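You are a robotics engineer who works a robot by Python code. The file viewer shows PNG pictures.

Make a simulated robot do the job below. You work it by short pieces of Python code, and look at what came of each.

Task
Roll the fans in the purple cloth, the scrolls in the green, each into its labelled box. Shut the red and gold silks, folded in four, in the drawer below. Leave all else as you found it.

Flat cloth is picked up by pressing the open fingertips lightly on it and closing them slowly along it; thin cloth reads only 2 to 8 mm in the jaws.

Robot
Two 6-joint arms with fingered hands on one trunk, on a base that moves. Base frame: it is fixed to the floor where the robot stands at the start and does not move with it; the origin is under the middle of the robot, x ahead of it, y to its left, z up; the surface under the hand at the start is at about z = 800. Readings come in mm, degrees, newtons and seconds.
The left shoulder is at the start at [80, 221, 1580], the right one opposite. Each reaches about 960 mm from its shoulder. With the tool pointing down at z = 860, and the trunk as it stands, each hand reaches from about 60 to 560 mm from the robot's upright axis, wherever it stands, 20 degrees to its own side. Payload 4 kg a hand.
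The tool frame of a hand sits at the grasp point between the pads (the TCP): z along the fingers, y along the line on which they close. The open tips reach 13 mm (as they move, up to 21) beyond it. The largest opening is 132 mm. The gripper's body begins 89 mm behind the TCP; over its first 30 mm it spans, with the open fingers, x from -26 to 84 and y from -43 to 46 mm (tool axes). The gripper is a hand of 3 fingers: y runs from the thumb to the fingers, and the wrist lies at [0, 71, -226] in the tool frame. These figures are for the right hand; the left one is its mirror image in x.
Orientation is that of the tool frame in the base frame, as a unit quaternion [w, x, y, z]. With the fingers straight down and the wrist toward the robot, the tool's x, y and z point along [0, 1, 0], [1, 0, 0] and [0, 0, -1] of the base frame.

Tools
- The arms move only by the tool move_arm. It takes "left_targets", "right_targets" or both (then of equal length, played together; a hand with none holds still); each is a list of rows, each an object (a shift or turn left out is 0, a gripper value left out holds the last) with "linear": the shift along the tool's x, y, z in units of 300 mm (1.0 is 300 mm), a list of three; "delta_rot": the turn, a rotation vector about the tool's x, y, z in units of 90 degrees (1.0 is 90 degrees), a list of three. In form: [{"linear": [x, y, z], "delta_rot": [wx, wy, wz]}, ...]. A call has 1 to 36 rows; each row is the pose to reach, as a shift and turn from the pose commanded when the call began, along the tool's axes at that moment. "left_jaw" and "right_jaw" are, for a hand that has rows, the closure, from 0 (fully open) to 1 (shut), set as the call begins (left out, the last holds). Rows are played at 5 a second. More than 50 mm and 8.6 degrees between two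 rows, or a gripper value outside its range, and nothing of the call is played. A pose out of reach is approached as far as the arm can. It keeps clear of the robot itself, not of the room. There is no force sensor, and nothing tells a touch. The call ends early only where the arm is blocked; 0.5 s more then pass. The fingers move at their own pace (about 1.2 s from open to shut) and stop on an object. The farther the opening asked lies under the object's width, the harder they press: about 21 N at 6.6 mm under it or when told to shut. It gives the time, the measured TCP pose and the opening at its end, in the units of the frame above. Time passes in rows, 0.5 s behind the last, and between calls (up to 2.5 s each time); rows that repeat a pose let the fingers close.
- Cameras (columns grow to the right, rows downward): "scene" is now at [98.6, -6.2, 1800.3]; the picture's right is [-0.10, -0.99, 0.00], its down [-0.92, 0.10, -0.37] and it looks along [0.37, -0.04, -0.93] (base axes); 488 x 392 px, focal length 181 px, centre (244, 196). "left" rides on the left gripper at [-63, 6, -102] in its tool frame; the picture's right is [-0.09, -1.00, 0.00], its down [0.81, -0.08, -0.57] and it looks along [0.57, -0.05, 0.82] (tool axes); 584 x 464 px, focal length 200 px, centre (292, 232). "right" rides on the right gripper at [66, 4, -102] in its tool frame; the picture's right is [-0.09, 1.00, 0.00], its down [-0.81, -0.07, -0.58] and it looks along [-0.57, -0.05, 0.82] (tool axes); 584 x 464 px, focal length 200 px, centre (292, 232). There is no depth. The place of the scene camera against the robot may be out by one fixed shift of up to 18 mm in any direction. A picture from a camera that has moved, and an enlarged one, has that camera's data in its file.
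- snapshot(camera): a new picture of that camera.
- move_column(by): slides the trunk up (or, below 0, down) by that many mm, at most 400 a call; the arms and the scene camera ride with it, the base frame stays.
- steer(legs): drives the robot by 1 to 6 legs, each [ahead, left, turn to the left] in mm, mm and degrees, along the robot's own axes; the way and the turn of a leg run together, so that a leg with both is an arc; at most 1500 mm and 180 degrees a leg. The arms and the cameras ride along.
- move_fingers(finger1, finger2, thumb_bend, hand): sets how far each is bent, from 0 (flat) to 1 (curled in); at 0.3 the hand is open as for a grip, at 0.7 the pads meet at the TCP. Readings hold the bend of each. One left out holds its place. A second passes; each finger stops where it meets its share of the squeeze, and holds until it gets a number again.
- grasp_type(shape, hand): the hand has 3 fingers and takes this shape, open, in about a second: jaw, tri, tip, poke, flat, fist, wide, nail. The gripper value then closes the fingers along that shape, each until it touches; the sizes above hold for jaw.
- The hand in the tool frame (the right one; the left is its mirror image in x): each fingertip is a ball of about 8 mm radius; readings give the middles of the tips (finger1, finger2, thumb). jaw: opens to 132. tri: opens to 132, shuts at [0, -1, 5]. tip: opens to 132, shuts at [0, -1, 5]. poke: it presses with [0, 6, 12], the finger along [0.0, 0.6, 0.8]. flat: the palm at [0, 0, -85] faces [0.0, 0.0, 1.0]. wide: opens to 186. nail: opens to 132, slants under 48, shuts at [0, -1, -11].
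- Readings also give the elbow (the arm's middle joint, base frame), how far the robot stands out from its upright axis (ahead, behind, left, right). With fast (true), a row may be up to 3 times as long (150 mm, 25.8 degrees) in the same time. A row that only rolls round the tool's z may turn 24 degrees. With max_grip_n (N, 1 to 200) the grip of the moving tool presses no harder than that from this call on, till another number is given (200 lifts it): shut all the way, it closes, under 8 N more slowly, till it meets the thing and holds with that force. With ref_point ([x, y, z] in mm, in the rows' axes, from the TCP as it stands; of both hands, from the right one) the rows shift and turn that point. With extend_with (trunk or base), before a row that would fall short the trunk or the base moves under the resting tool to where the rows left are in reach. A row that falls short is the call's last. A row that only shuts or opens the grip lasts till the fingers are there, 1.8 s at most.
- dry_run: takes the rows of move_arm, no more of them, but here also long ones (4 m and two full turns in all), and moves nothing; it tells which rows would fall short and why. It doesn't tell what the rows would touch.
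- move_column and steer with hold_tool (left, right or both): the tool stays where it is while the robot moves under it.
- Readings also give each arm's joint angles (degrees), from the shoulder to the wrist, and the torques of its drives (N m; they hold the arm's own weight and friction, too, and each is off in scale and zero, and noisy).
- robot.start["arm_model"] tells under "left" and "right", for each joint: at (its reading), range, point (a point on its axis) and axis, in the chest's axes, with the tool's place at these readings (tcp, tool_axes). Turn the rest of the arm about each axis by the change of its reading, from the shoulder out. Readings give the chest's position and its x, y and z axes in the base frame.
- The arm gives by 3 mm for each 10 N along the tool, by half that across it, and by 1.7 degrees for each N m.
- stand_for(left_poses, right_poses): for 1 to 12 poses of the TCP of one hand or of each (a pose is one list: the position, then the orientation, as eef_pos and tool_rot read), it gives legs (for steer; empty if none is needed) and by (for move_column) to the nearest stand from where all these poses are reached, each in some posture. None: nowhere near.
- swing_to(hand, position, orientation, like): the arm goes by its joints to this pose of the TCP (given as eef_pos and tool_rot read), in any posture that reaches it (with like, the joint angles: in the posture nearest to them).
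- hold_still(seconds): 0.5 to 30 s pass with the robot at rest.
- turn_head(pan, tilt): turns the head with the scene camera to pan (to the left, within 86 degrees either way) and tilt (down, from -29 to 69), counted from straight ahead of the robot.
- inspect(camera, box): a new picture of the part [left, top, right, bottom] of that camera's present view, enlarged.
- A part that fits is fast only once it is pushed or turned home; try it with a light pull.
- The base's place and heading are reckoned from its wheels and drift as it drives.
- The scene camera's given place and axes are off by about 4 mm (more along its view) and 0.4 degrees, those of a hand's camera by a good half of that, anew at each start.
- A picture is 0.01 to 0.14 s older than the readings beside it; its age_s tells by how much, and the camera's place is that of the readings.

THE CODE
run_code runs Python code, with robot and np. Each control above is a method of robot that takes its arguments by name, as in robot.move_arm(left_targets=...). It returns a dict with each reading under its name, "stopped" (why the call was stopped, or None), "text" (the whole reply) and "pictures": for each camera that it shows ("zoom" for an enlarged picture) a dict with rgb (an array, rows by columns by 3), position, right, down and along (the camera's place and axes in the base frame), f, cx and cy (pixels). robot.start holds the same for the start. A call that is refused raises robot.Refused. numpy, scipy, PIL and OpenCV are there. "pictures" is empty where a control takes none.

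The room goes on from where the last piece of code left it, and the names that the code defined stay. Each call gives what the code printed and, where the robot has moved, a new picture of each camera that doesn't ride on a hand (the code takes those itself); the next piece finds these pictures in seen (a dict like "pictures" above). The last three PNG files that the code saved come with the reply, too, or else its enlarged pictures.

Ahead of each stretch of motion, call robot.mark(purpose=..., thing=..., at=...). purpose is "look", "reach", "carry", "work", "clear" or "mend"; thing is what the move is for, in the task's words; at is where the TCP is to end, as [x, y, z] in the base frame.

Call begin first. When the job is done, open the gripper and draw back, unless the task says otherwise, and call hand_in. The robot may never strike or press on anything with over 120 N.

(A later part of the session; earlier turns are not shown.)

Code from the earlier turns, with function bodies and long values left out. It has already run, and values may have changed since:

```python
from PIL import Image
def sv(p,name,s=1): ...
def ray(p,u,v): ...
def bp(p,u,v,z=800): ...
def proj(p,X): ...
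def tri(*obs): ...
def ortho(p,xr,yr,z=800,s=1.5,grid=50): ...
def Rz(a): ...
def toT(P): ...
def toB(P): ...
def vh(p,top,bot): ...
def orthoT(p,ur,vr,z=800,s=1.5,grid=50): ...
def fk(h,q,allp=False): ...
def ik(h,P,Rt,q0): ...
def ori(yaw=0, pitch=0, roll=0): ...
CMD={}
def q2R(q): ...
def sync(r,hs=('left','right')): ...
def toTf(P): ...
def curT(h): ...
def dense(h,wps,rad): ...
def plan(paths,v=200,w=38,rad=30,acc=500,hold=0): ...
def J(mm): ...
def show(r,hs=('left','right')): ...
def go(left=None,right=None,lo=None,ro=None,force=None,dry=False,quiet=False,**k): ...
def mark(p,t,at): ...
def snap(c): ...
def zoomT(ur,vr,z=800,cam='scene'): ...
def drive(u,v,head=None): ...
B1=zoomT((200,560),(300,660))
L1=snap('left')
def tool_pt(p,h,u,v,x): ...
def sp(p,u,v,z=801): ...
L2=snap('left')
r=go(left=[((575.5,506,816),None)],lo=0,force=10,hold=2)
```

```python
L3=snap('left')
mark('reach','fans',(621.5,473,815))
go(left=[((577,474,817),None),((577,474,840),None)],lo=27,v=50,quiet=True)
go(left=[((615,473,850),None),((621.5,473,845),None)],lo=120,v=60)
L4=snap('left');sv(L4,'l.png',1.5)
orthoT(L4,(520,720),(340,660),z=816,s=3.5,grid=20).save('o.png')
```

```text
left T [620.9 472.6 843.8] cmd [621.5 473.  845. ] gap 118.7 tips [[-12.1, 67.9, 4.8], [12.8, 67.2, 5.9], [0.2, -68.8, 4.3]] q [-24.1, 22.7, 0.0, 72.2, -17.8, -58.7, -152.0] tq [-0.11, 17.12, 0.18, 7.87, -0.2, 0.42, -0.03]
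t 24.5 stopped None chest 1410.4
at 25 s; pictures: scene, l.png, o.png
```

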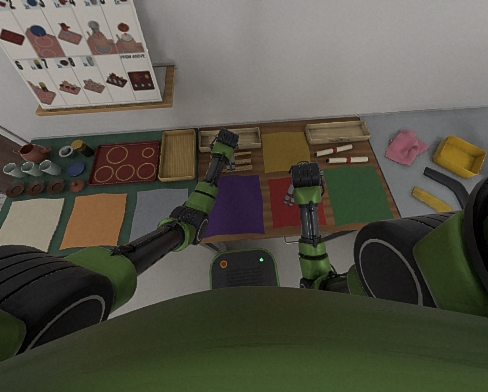

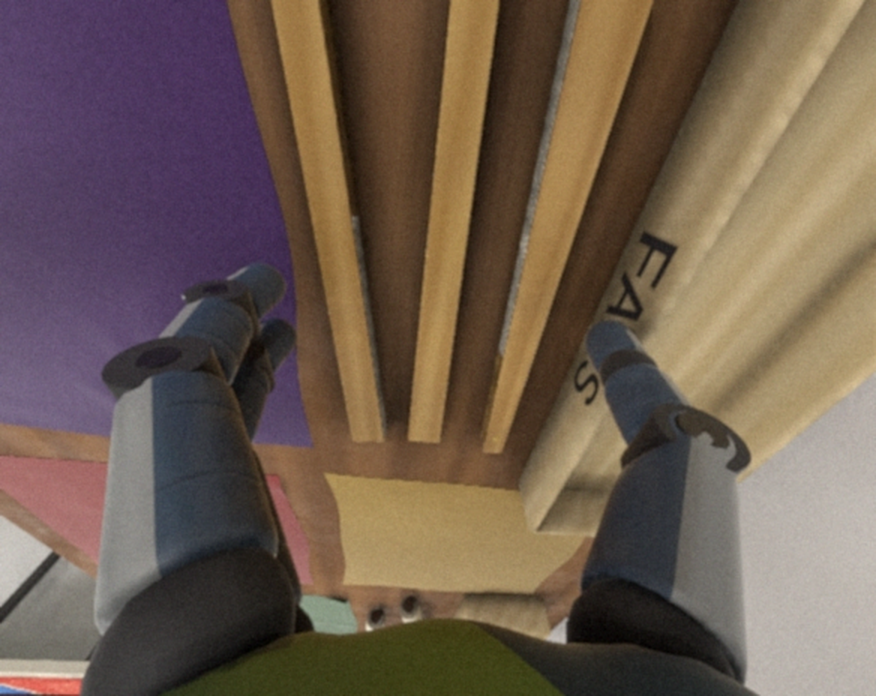

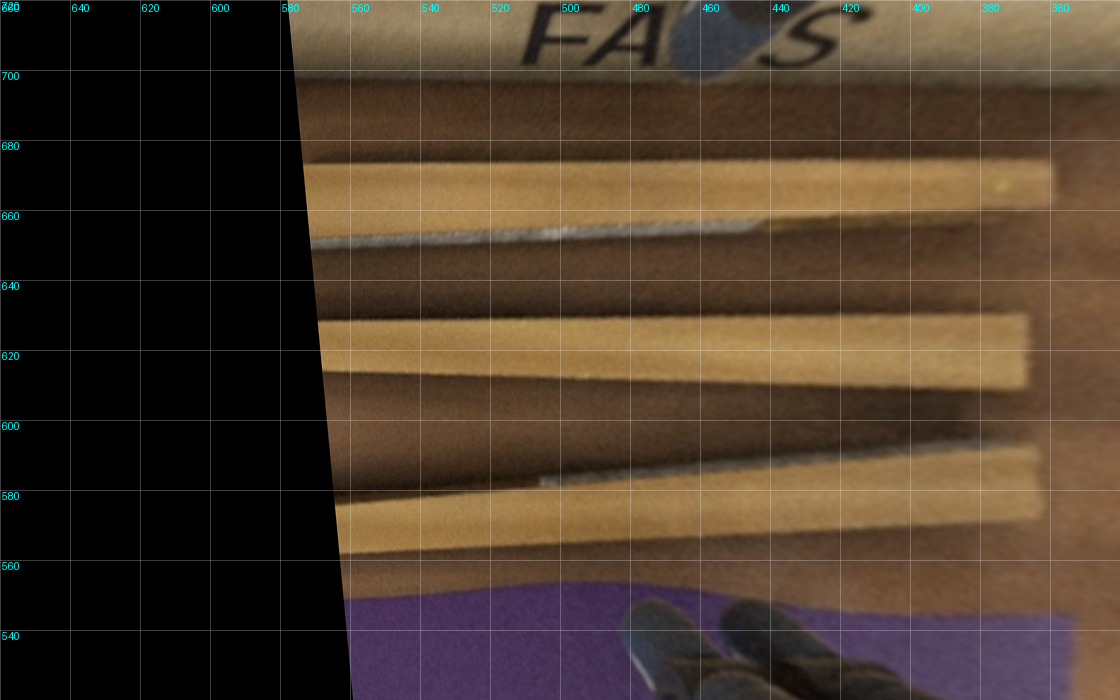

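```python
go(left=[((620.5,473,816.5),None)],v=70,quiet=True)
r=go(left=[((620.5,473,816.5),None)],lo=0,force=7,hold=1)
L5=snap('left');sv(L5,'l.png',1.5)
```

```text
left T [620.5 472.4 815.3] cmd [620.5 473.  816.5] gap 48.8 tips [[-12.4, 34.6, 5.0], [11.8, 35.3, 5.2], [-0.3, -30.5, 3.5]] q [-24.2, 23.0, 0.0, 67.0, -18.9, -54.0, -150.1] tq [-0.25, 17.9, 0.32, 7.42, -0.18, 0.36, -0.05]
t 30.9 stopped None chest 1410.4
at 31 s; pictures: scene, l.png
```

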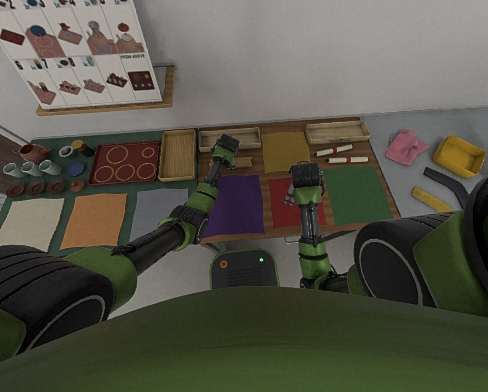

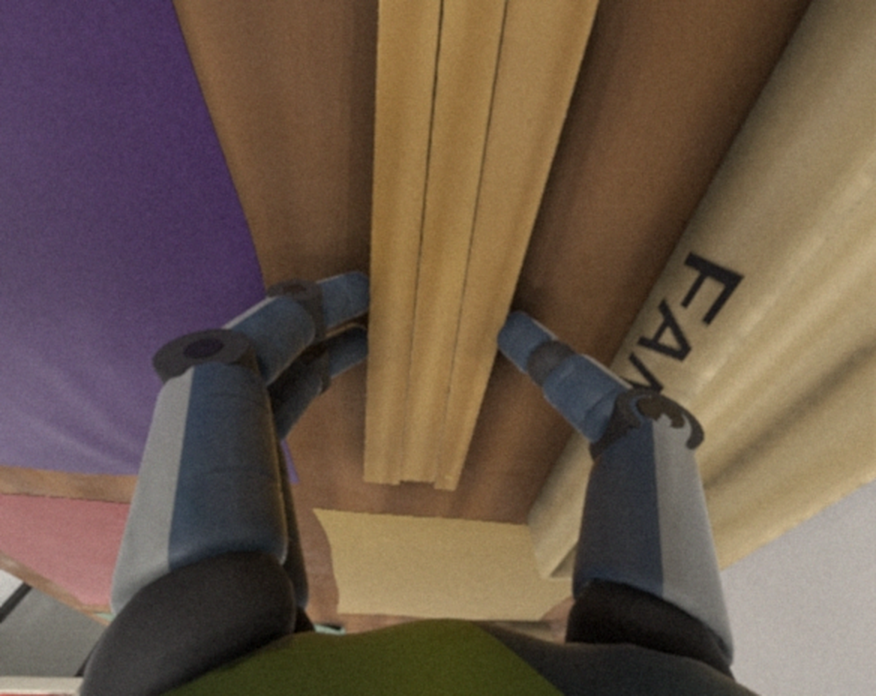

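```python
mark('carry','fans',(435,478,818))
r=go(left=[((620.5,473,817),None),((618,473,836),None),((440,478,836),ori(-182.3)),((435,478,818.3),ori(-182.3))],force=14,v=140,rad=14)
L6=snap('left');sv(L6,'l.png',1.5)
orthoT(L6,(200,600),(300,660),z=802,s=2.5,grid=20).save('o.png')
```

```text
left T [435.2 477.9 817.1] cmd [435.  478.  818.3] gap 48.5 tips [[-12.4, 34.6, 5.0], [11.8, 35.3, 5.2], [-0.5, -30.3, 2.9]] q [-35.1, -3.9, 0.0, 101.7, -22.9, -64.3, -143.8] tq [-0.32, 8.06, 0.17, 7.99, -0.27, 0.31, 0.04]
t 34.1 stopped None chest 1410.4
at 35 s; pictures: scene, l.png, o.png
```

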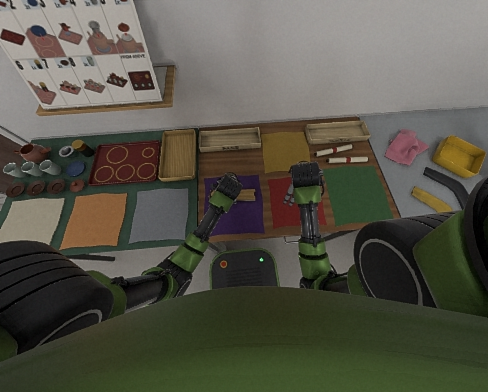

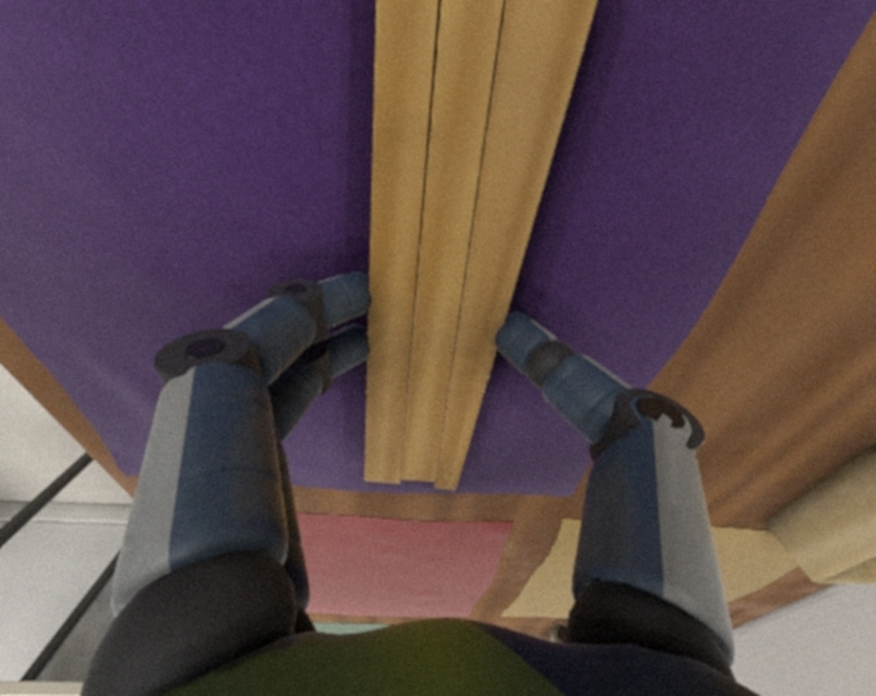

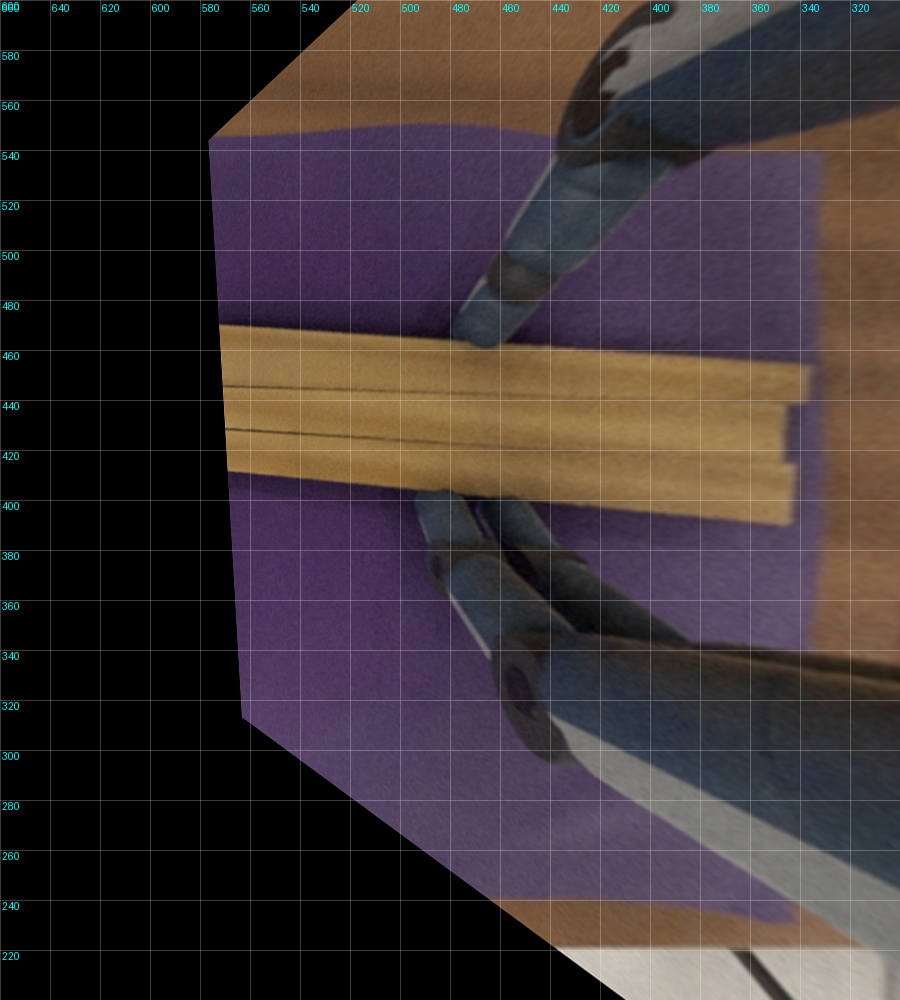

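```python
mark('carry','fans',(426,480,818))
go(left=[((434,478,822),ori(-182)),((427,480,822),ori(-179.3)),((426,480,818),ori(-179.2))],v=60,rad=4,quiet=True)
mark('clear','fans',(426,480,850))
go(left=[((426,480,818.5),None),((426,480,846),None)],lo=62,v=50,acc=120,quiet=True)
mark('reach','purple cloth',(517,572,813))
pl=dict(left=[((470,540,862),ori(-180)),((517,572,845),ori(-180)),((517,572,826),ori(-180))],right=[((470,330,885),ori(172)),((512,386,848),ori(180)),((512,386,826),ori(180))])
r=go(dry=True,**pl)
if 'fall short' not in r['text']:
    go(lo=30,ro=30,force=200,**pl)
    L7=snap('left');R7=snap('right');sv(L7,'l.png',1.5);sv(R7,'r.png',1.5)
    a=orthoT(L7,(380,600),(320,660),z=802,s=2.5,grid=20);b=orthoT(R7,(380,600),(320,660),z=802,s=2.5,grid=20)
    Image.fromarray(np.vstack([np.array(a),np.array(b)])).save('o.png')
```

```text
9 rows every row is in reach
left fingertips at the last pose, as now bent (base frame): [[623.0, 425.0, 820.0], [617.0, 402.0, 820.0], [696.0, 392.0, 821.0]]
right fingertips at the last pose, as now bent (base frame): [[526.0, 235.0, 821.0], [533.0, 258.0, 821.0], [672.0, 205.0, 822.0]]
left T [517.  571.8 824.9] cmd [517. 572. 826.] gap 29.4 tips [[-11.5, 21.8, 4.6], [12.0, 23.0, 4.4], [-0.5, -23.9, 4.5]] q [-17.0, 1.6, 0.0, 97.2, -12.3, -60.5, -161.0] tq [-0.39, 10.83, 0.34, 7.48, -0.16, 0.5, 0.0]
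right T [511.8 386.4 825.7] cmd [512. 386. 826.] gap 29.6 tips [[12.6, 22.1, 4.9], [-11.7, 22.4, 5.4], [0.2, -22.4, 3.8]] q [-21.1, 2.0, 0.0, 96.8, -15.7, -61.8, -155.2] tq [-1.11, 10.29, -0.51, 7.05, -0.18, 0.45, -0.04]
t 39.4 stopped None chest 1410.4
at 39 s; pictures: scene, l.png, r.png, o.png
```

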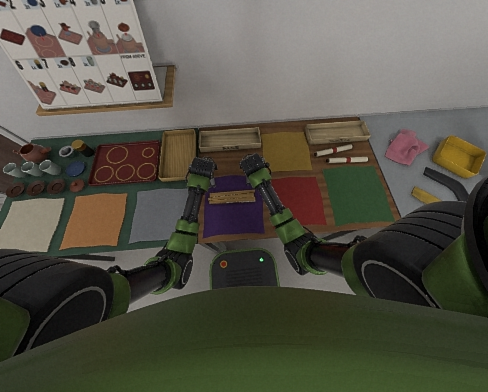

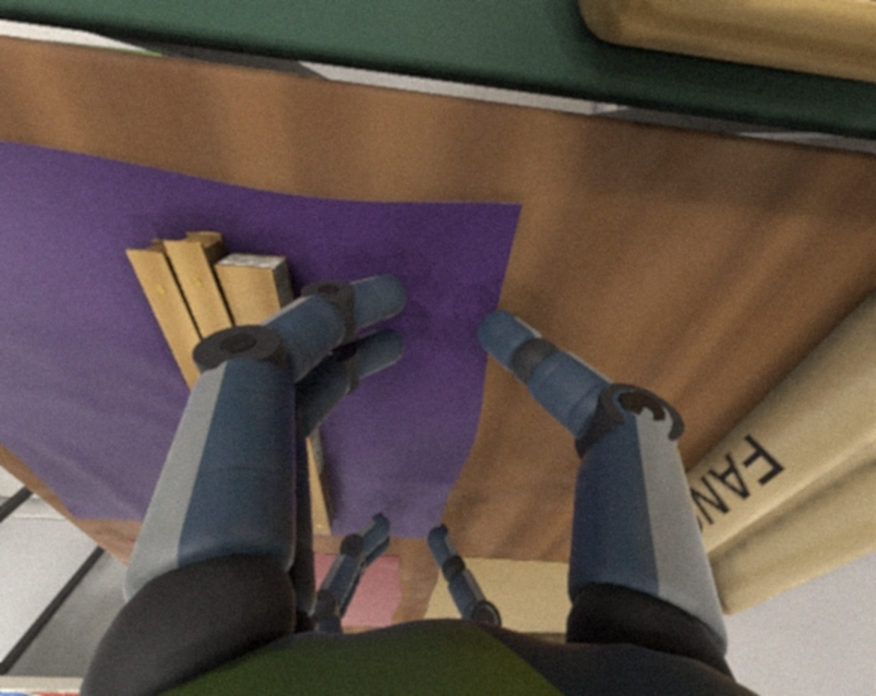

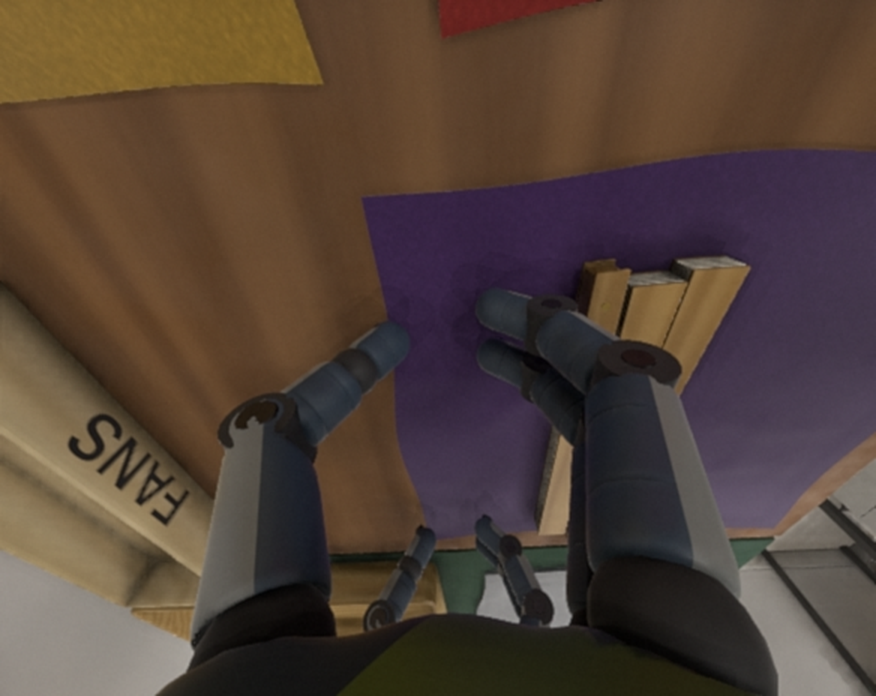

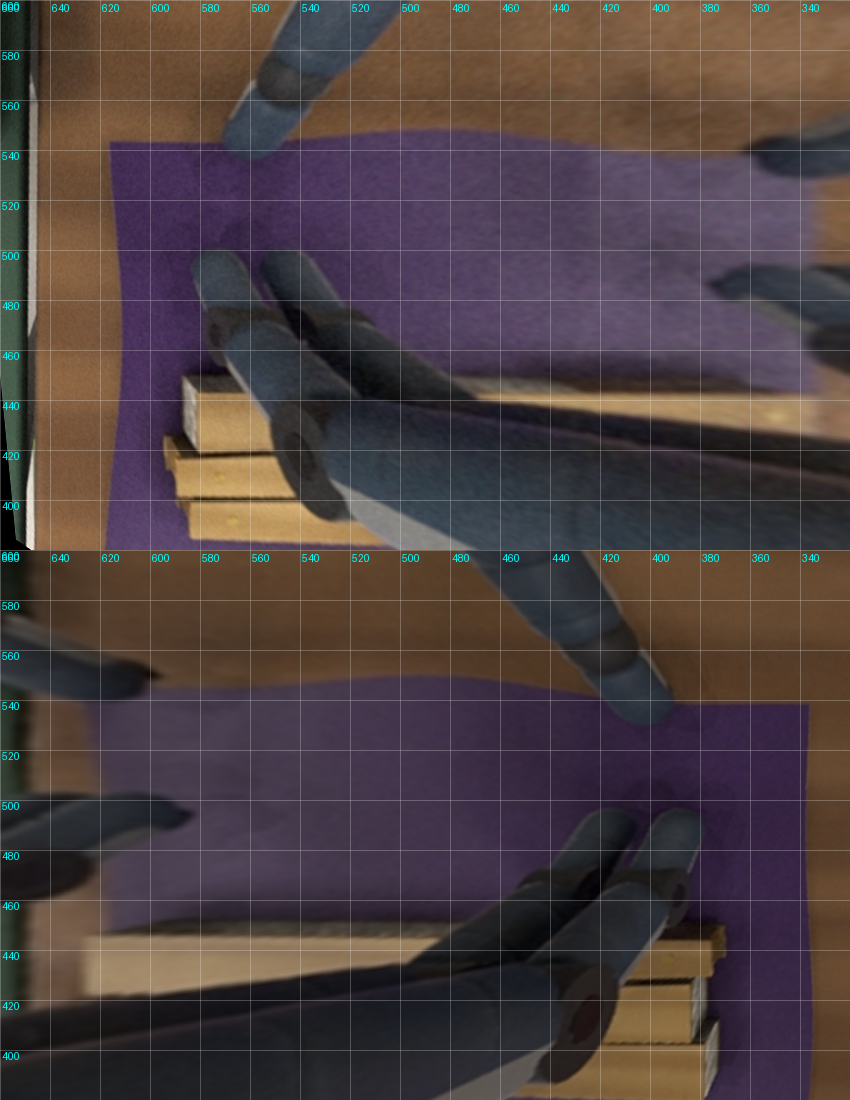

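```python
r=go(left=[((514.5,572,813),None)],right=[((511.5,386,812.5),None)],v=30)
sv(snap('left'),'l.png',1.5);sv(snap('right'),'r.png',1.5)
```

```text
left T [514.6 572.4 814.7] cmd [514.5 572.  813. ] gap 29.8 tips [[-11.5, 21.8, 4.6], [12.0, 23.0, 4.4], [-0.5, -23.9, 4.5]] q [-17.0, 1.2, 0.0, 95.9, -12.6, -58.6, -160.5] tq [-0.25, 7.83, 0.28, 5.02, 0.01, -0.05, 0.01]
right T [511.8 386.3 814.7] cmd [511.5 386.  812.5] gap 29.8 tips [[12.6, 22.1, 4.9], [-11.7, 22.4, 5.4], [-0.7, -23.6, 3.8]] q [-21.1, 1.9, 0.0, 95.0, -16.0, -59.8, -154.6] tq [-0.88, 8.53, -0.58, 5.43, -0.38, 0.03, -0.09]
t 40.4 stopped None chest 1410.6
at 40 s; pictures: scene, l.png, r.png
```

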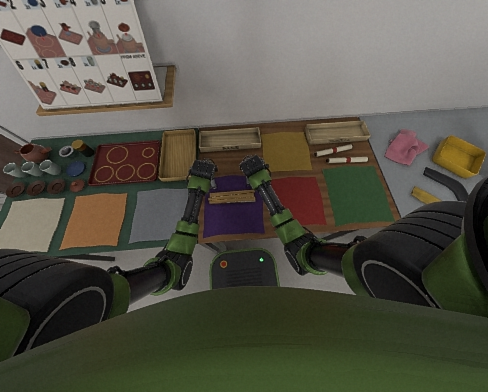

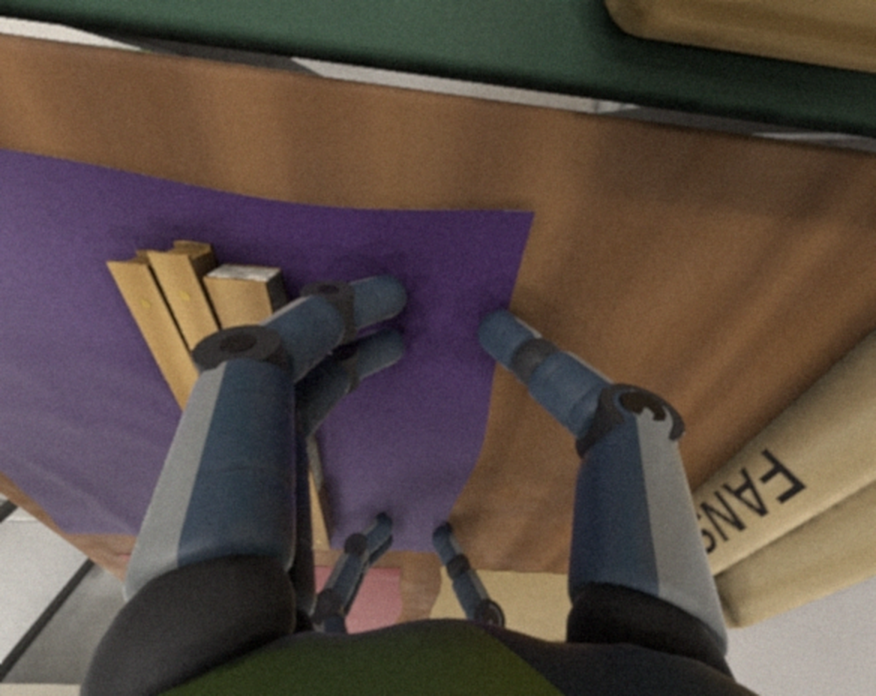

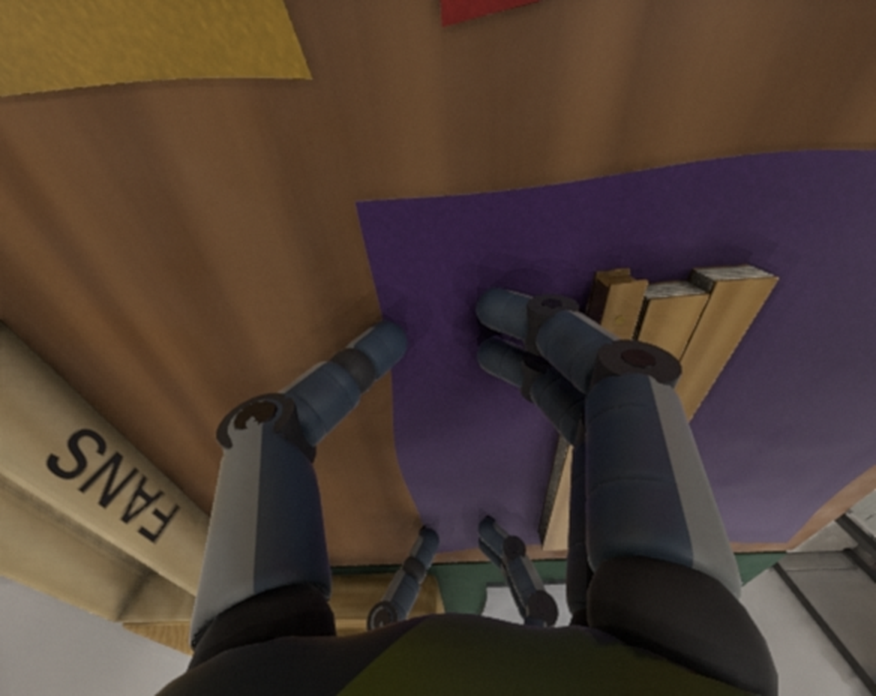

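```python
mark('work','purple cloth',(514.5,572,814))
r=go(left=[((514.5,572,813.7),None)],right=[((511.5,386,813.2),None)],lo=0,ro=0,force=7,hold=6)
def both(s=1.5):
    a=snap('left');b=snap('right');sv(a,'l.png',s);sv(b,'r.png',s);return a,b
def close_ups(box=[170,110,414,330]):
    ims=[robot.inspect(camera=c,box=box)['pictures']['zoom']['rgb'] for c in('left','right')]
    sv(np.hstack(ims),'c.png',1.2)
both();close_ups()
```

```text
left T [514.1 572.  815.5] cmd [514.5 572.  813.7] gap 0.0 tips [[-12.0, 3.4, 5.4], [11.3, 4.4, 5.9], [0.2, -9.5, 5.1]] q [-17.0, 1.2, 0.0, 95.9, -12.6, -58.8, -160.5] tq [0.63, 8.75, 0.2, 4.7, -0.28, 0.23, -0.08]
right T [512.2 386.8 816.3] cmd [511.5 386.  813.2] gap 0.0 tips [[12.5, 3.5, 7.2], [-12.2, 3.1, 7.3], [-0.4, -6.4, 4.8]] q [-21.1, 2.1, 0.0, 95.1, -16.0, -59.9, -154.6] tq [-1.06, 7.21, -0.45, 4.37, -0.17, -0.2, -0.11]
t 42.4 stopped None chest 1410.5
at 42 s; pictures: scene, l.png, r.png, c.png
```

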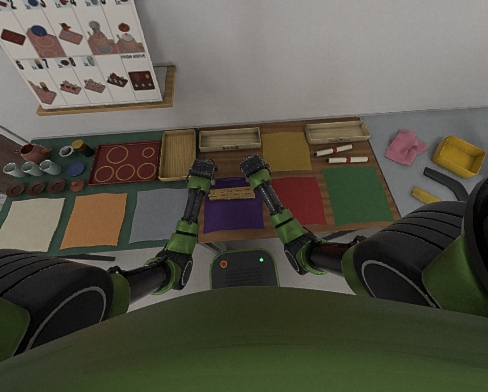

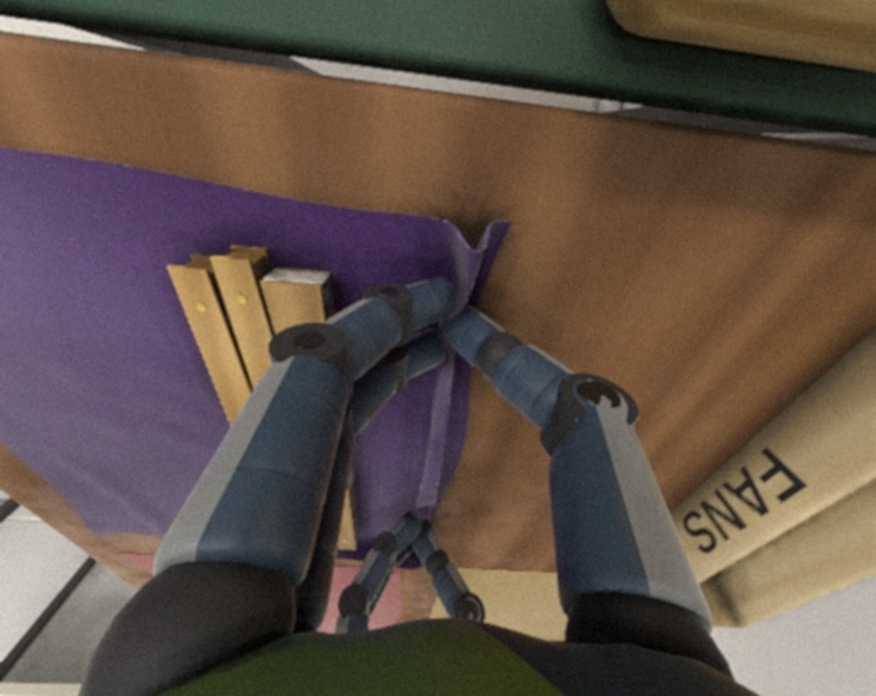

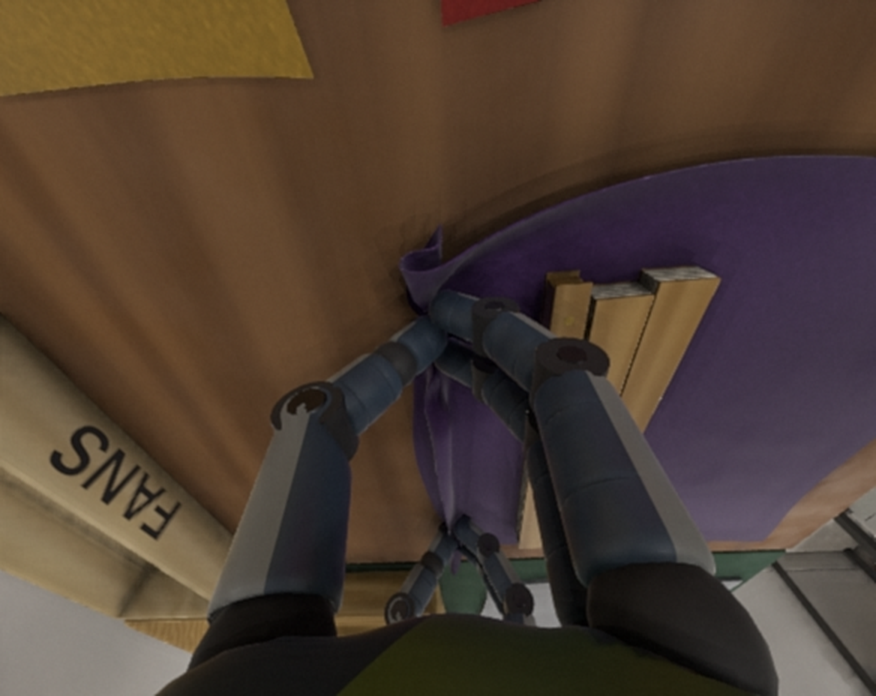

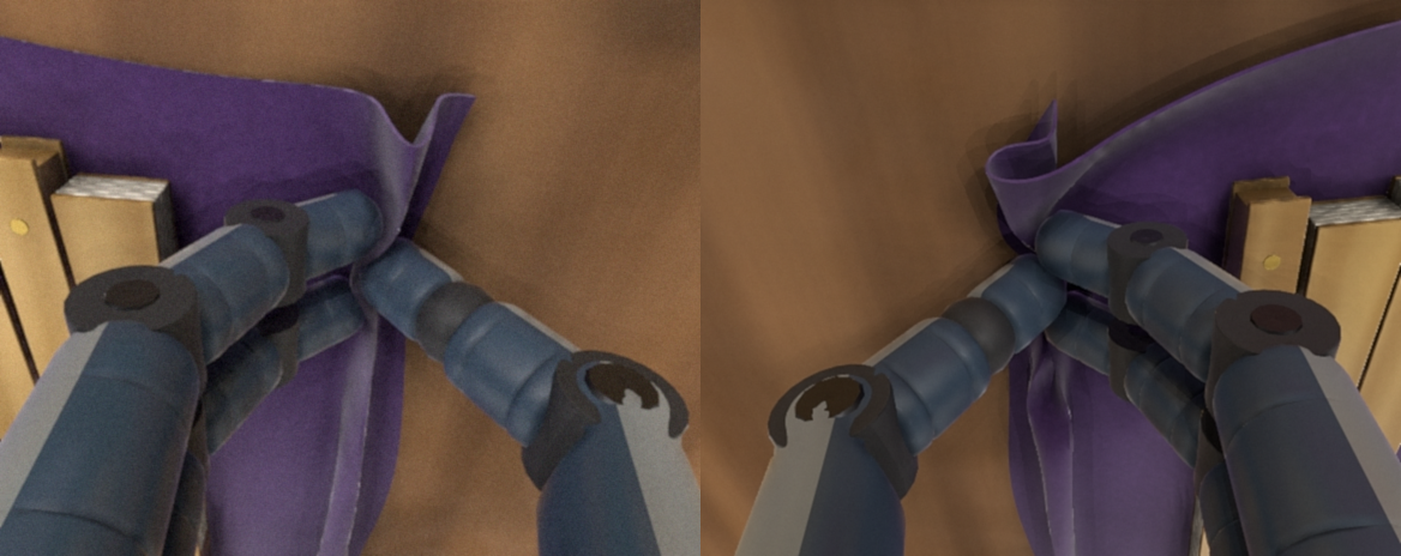

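```python
r=go(left=[((512,572,836),None)],right=[((509,386,836),None)],force=15,v=50)
both();close_ups()
```

```text
left T [511.9 571.6 834.8] cmd [512. 572. 836.] gap 0.0 tips [[-12.4, 4.2, 6.3], [11.4, 4.7, 5.1], [-0.1, -6.5, 4.3]] q [-17.2, 0.9, 0.0, 99.6, -12.3, -62.3, -161.2] tq [0.07, 10.64, 0.39, 7.61, -0.12, 0.26, -0.12]
right T [509.2 386.1 835.3] cmd [509. 386. 836.] gap 0.0 tips [[11.7, -0.1, 5.4], [-12.1, 0.0, 5.8], [-0.3, -4.0, 3.5]] q [-21.2, 1.7, 0.0, 98.9, -15.5, -63.4, -155.6] tq [-1.6, 10.56, -0.61, 7.67, -0.3, 0.28, -0.03]
t 43.6 stopped None chest 1410.4
at 44 s; pictures: scene, l.png, r.png, c.png
```

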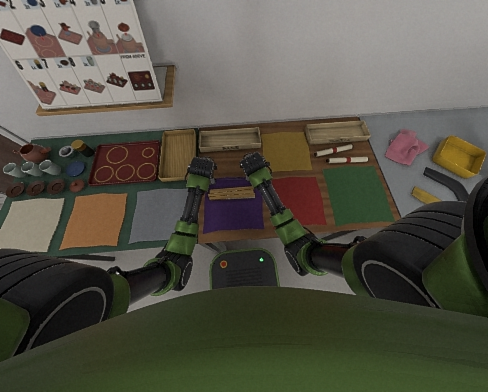

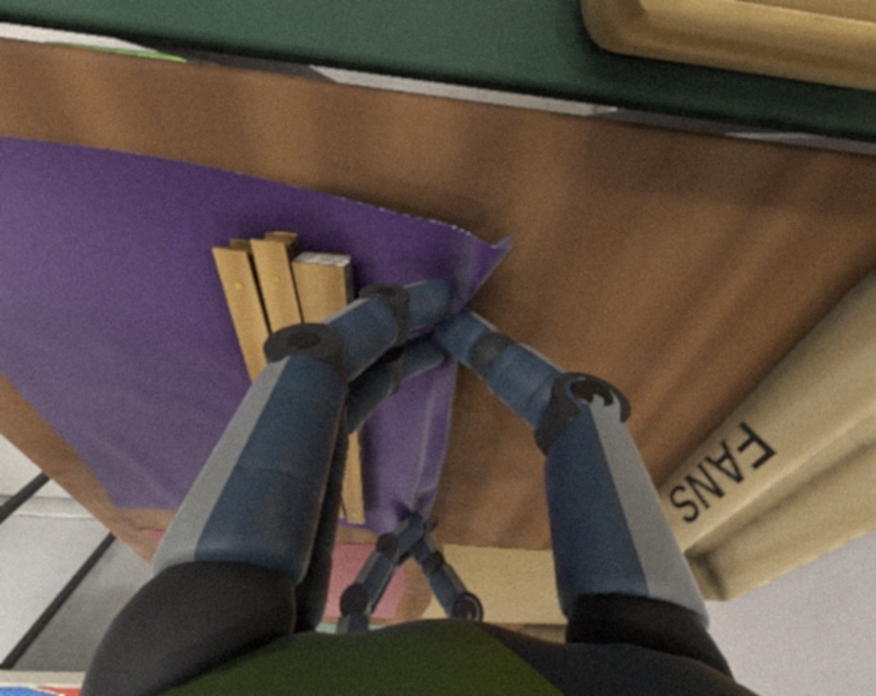

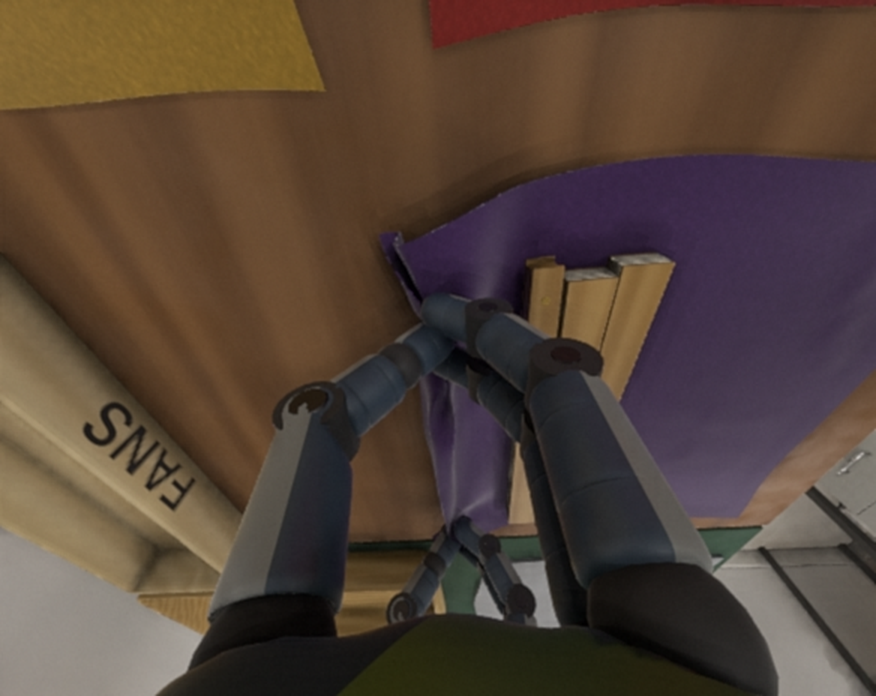

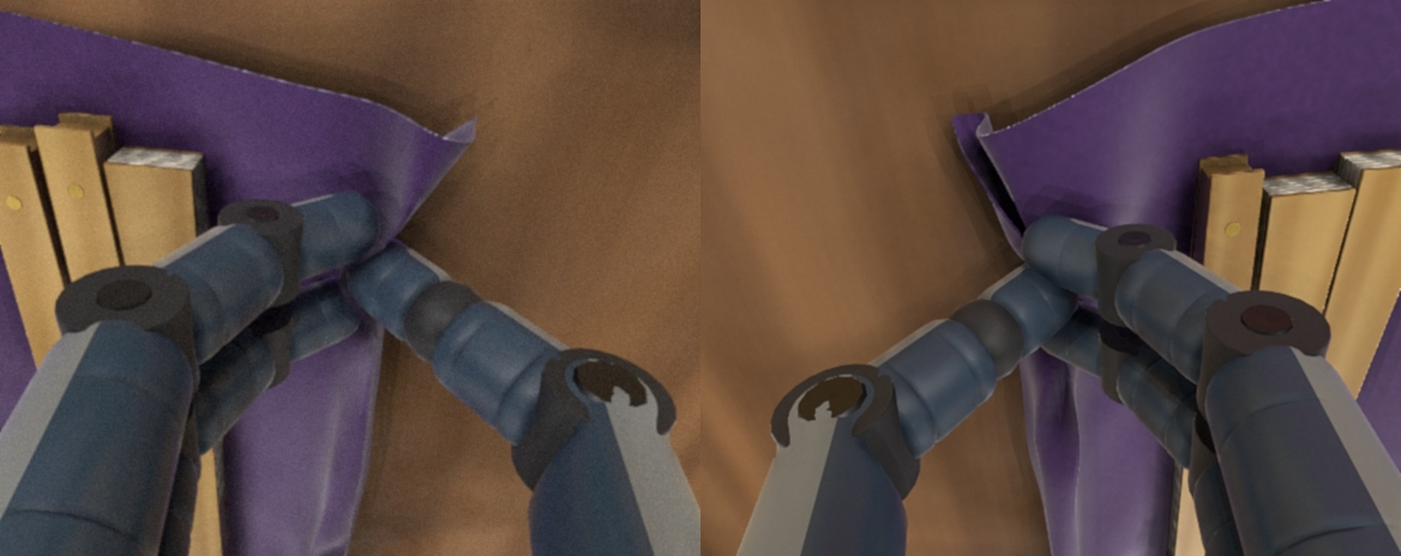

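```python
def dual(ur,vr,z,s=2.5,name='o.png',horiz=False):
    a=orthoT(snap('left'),ur,vr,z=z,s=s,grid=20);b=orthoT(snap('right'),ur,vr,z=z,s=s,grid=20)
    Image.fromarray((np.hstack if horiz else np.vstack)([np.array(a),np.array(b)])).save(name)
def scn(ur,vr,z=802,s=2.5,name='s.png',du=7,dv=0):
    p=dict(zoomT(ur,vr,z));p['position']=np.array(p['position'])+toB([du,dv,0])
    orthoT(p,ur,vr,z=z,s=s,grid=20).save(name);return p
dual((380,560),(320,660),816);_=scn((200,580),(300,660),816)
```

```text
at 44 s; pictures: o.png, s.png
```

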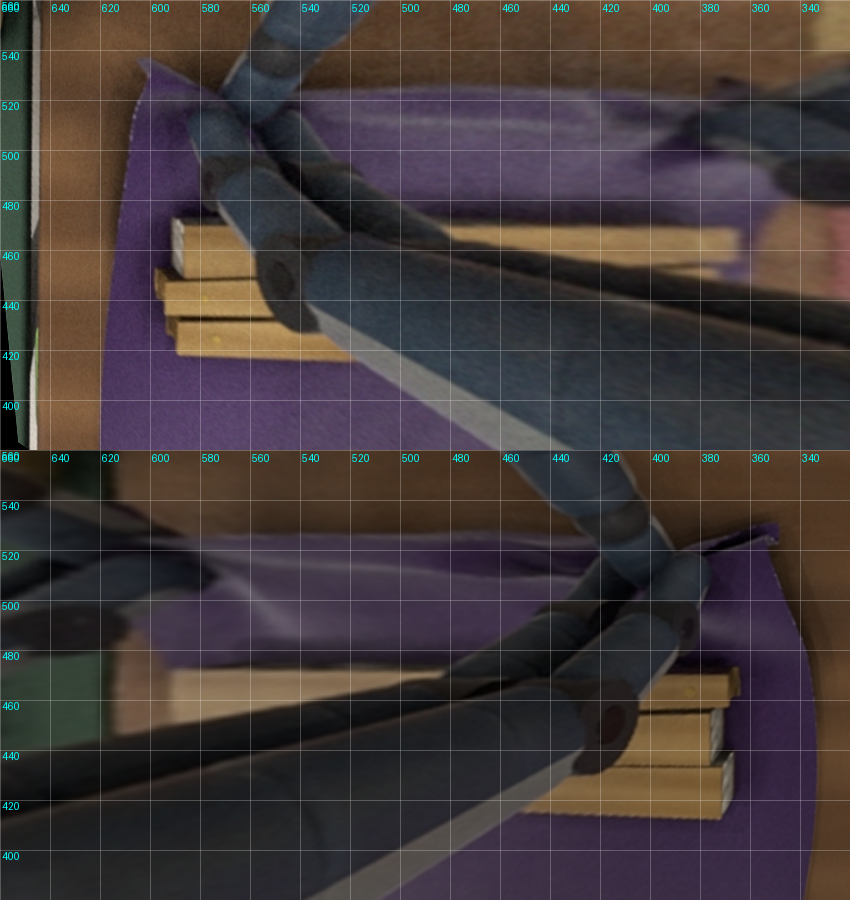

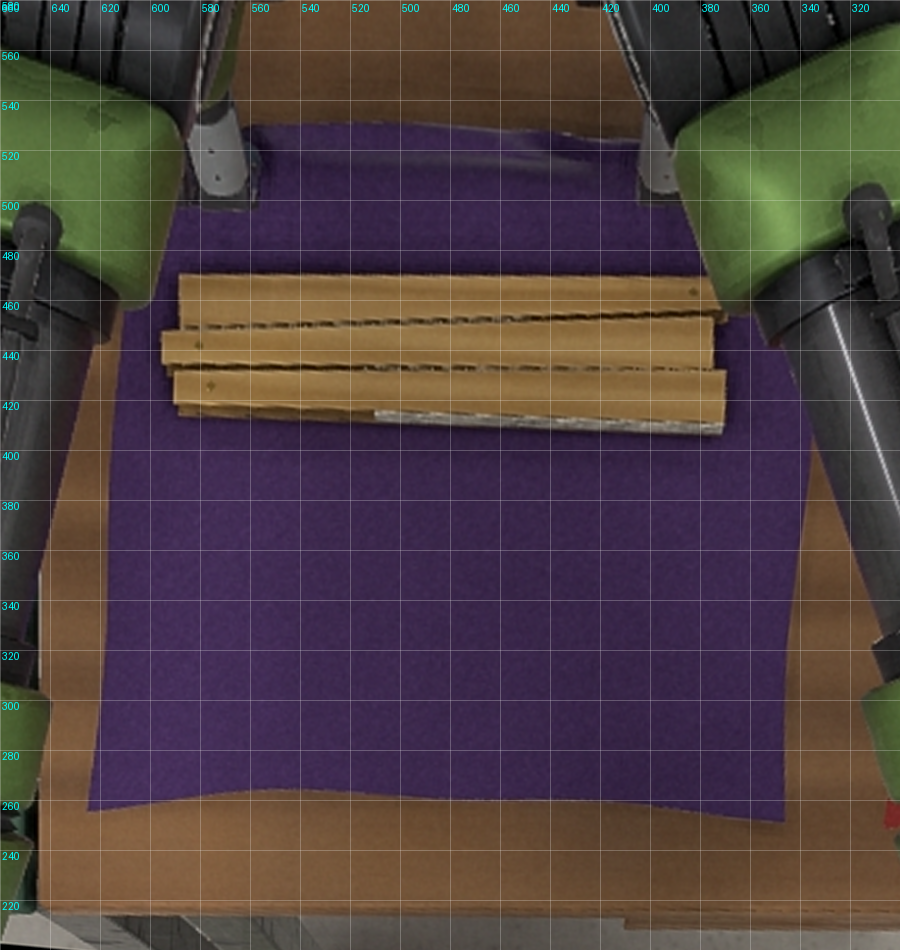

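```python
def two(pts,vl,vr,dul=0,dur=0,dzl=0,dzr=0):
    return dict(left=[((u+dul,vl,z+dzl),ori(-180,p)) for u,z,p in pts],right=[((u+dur,vr,z+dzr),ori(180,p)) for u,z,p in pts])
mark('work','purple cloth',(438,572,834))
pl=two([(497,851,5),(472,858,12),(448,848,20),(437,835,25)],572,386,dul=1,dur=-1)
r=go(dry=True,v=70,**pl)
if 'fall short' not in r['text']:
    go(v=70,rad=12,**pl);both();_=scn((200,580),(300,660),816)
```

```text
8 rows every row is in reach
left fingertips at the last pose, as now bent (base frame): [[584.0, 437.0, 827.0], [576.0, 414.0, 828.0], [589.0, 423.0, 833.0]]
right fingertips at the last pose, as now bent (base frame): [[526.0, 235.0, 830.0], [533.0, 258.0, 829.0], [532.0, 246.0, 834.0]]
left T [437.3 572.3 834.3] cmd [438. 572. 835.] gap 0.0 tips [[-12.4, 4.2, 6.3], [11.4, 4.7, 5.1], [-0.1, -6.5, 4.3]] q [-28.2, -22.1, 0.0, 111.9, -44.9, -36.4, -128.7] tq [-0.15, 1.66, 0.6, 7.5, -0.42, 0.47, -0.06]
right T [436.3 386.2 835.1] cmd [436. 386. 835.] gap 0.0 tips [[11.7, -0.1, 5.4], [-12.1, 0.0, 5.8], [-0.3, -4.0, 3.5]] q [-35.0, -20.0, 0.0, 110.4, -50.9, -42.7, -121.0] tq [-1.8, 2.97, -0.32, 7.49, -0.54, 0.24, -0.02]
t 45.8 stopped None chest 1410.4
at 46 s; pictures: scene, l.png, r.png, s.png
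```

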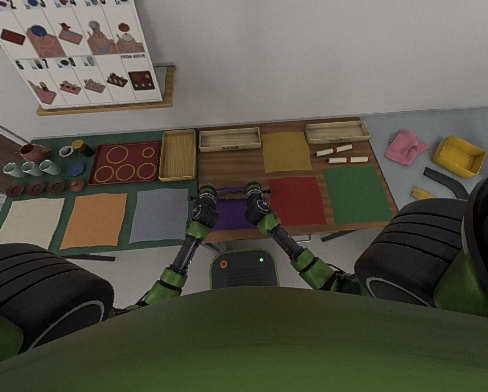

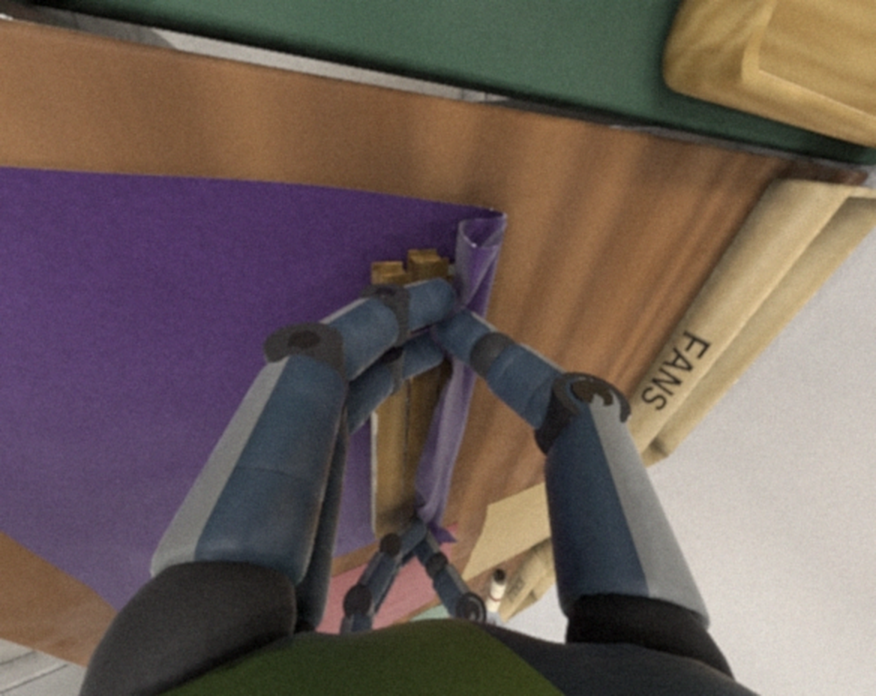

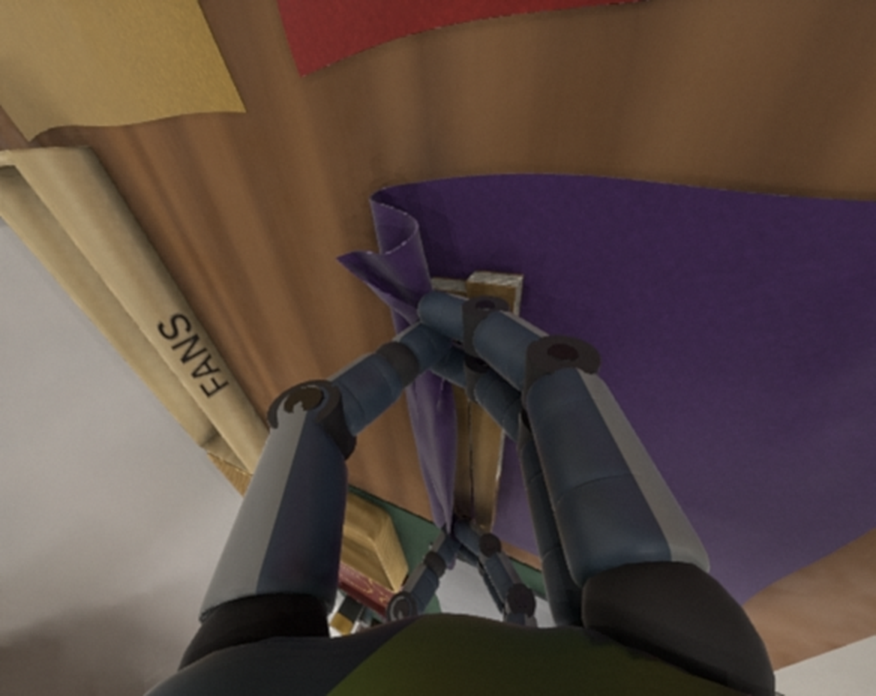

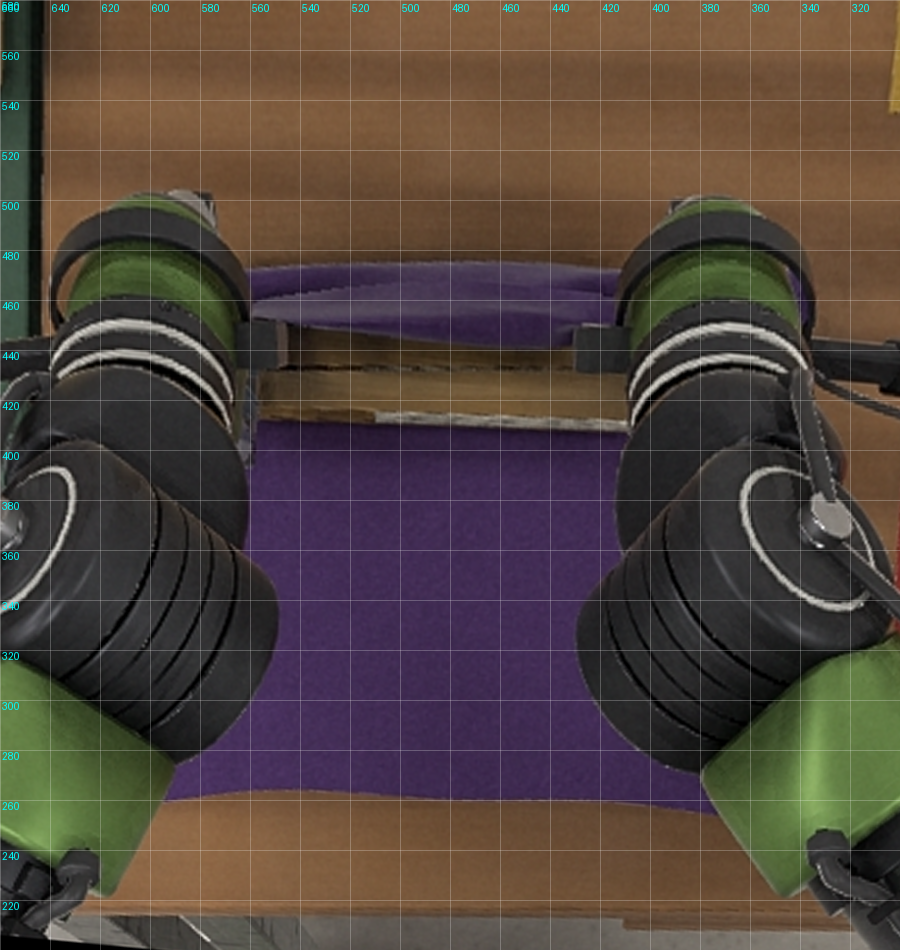

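```python
a=robot.inspect(camera='left',box=[230,120,370,240])['pictures']['zoom'];b=robot.inspect(camera='right',box=[214,110,354,230])['pictures']['zoom']
sv(np.hstack([a['rgb'],b['rgb']]),'c.png',1.2)
a=robot.inspect(camera='left',box=[230,240,370,380])['pictures']['zoom'];b=robot.inspect(camera='right',box=[224,240,364,380])['pictures']['zoom']
sv(np.hstack([a['rgb'],b['rgb']]),'d.png',1.2)
_=scn((390,500),(390,580),820,s=5)
```

```text
at 46 s; pictures: c.png, d.png, s.png
```

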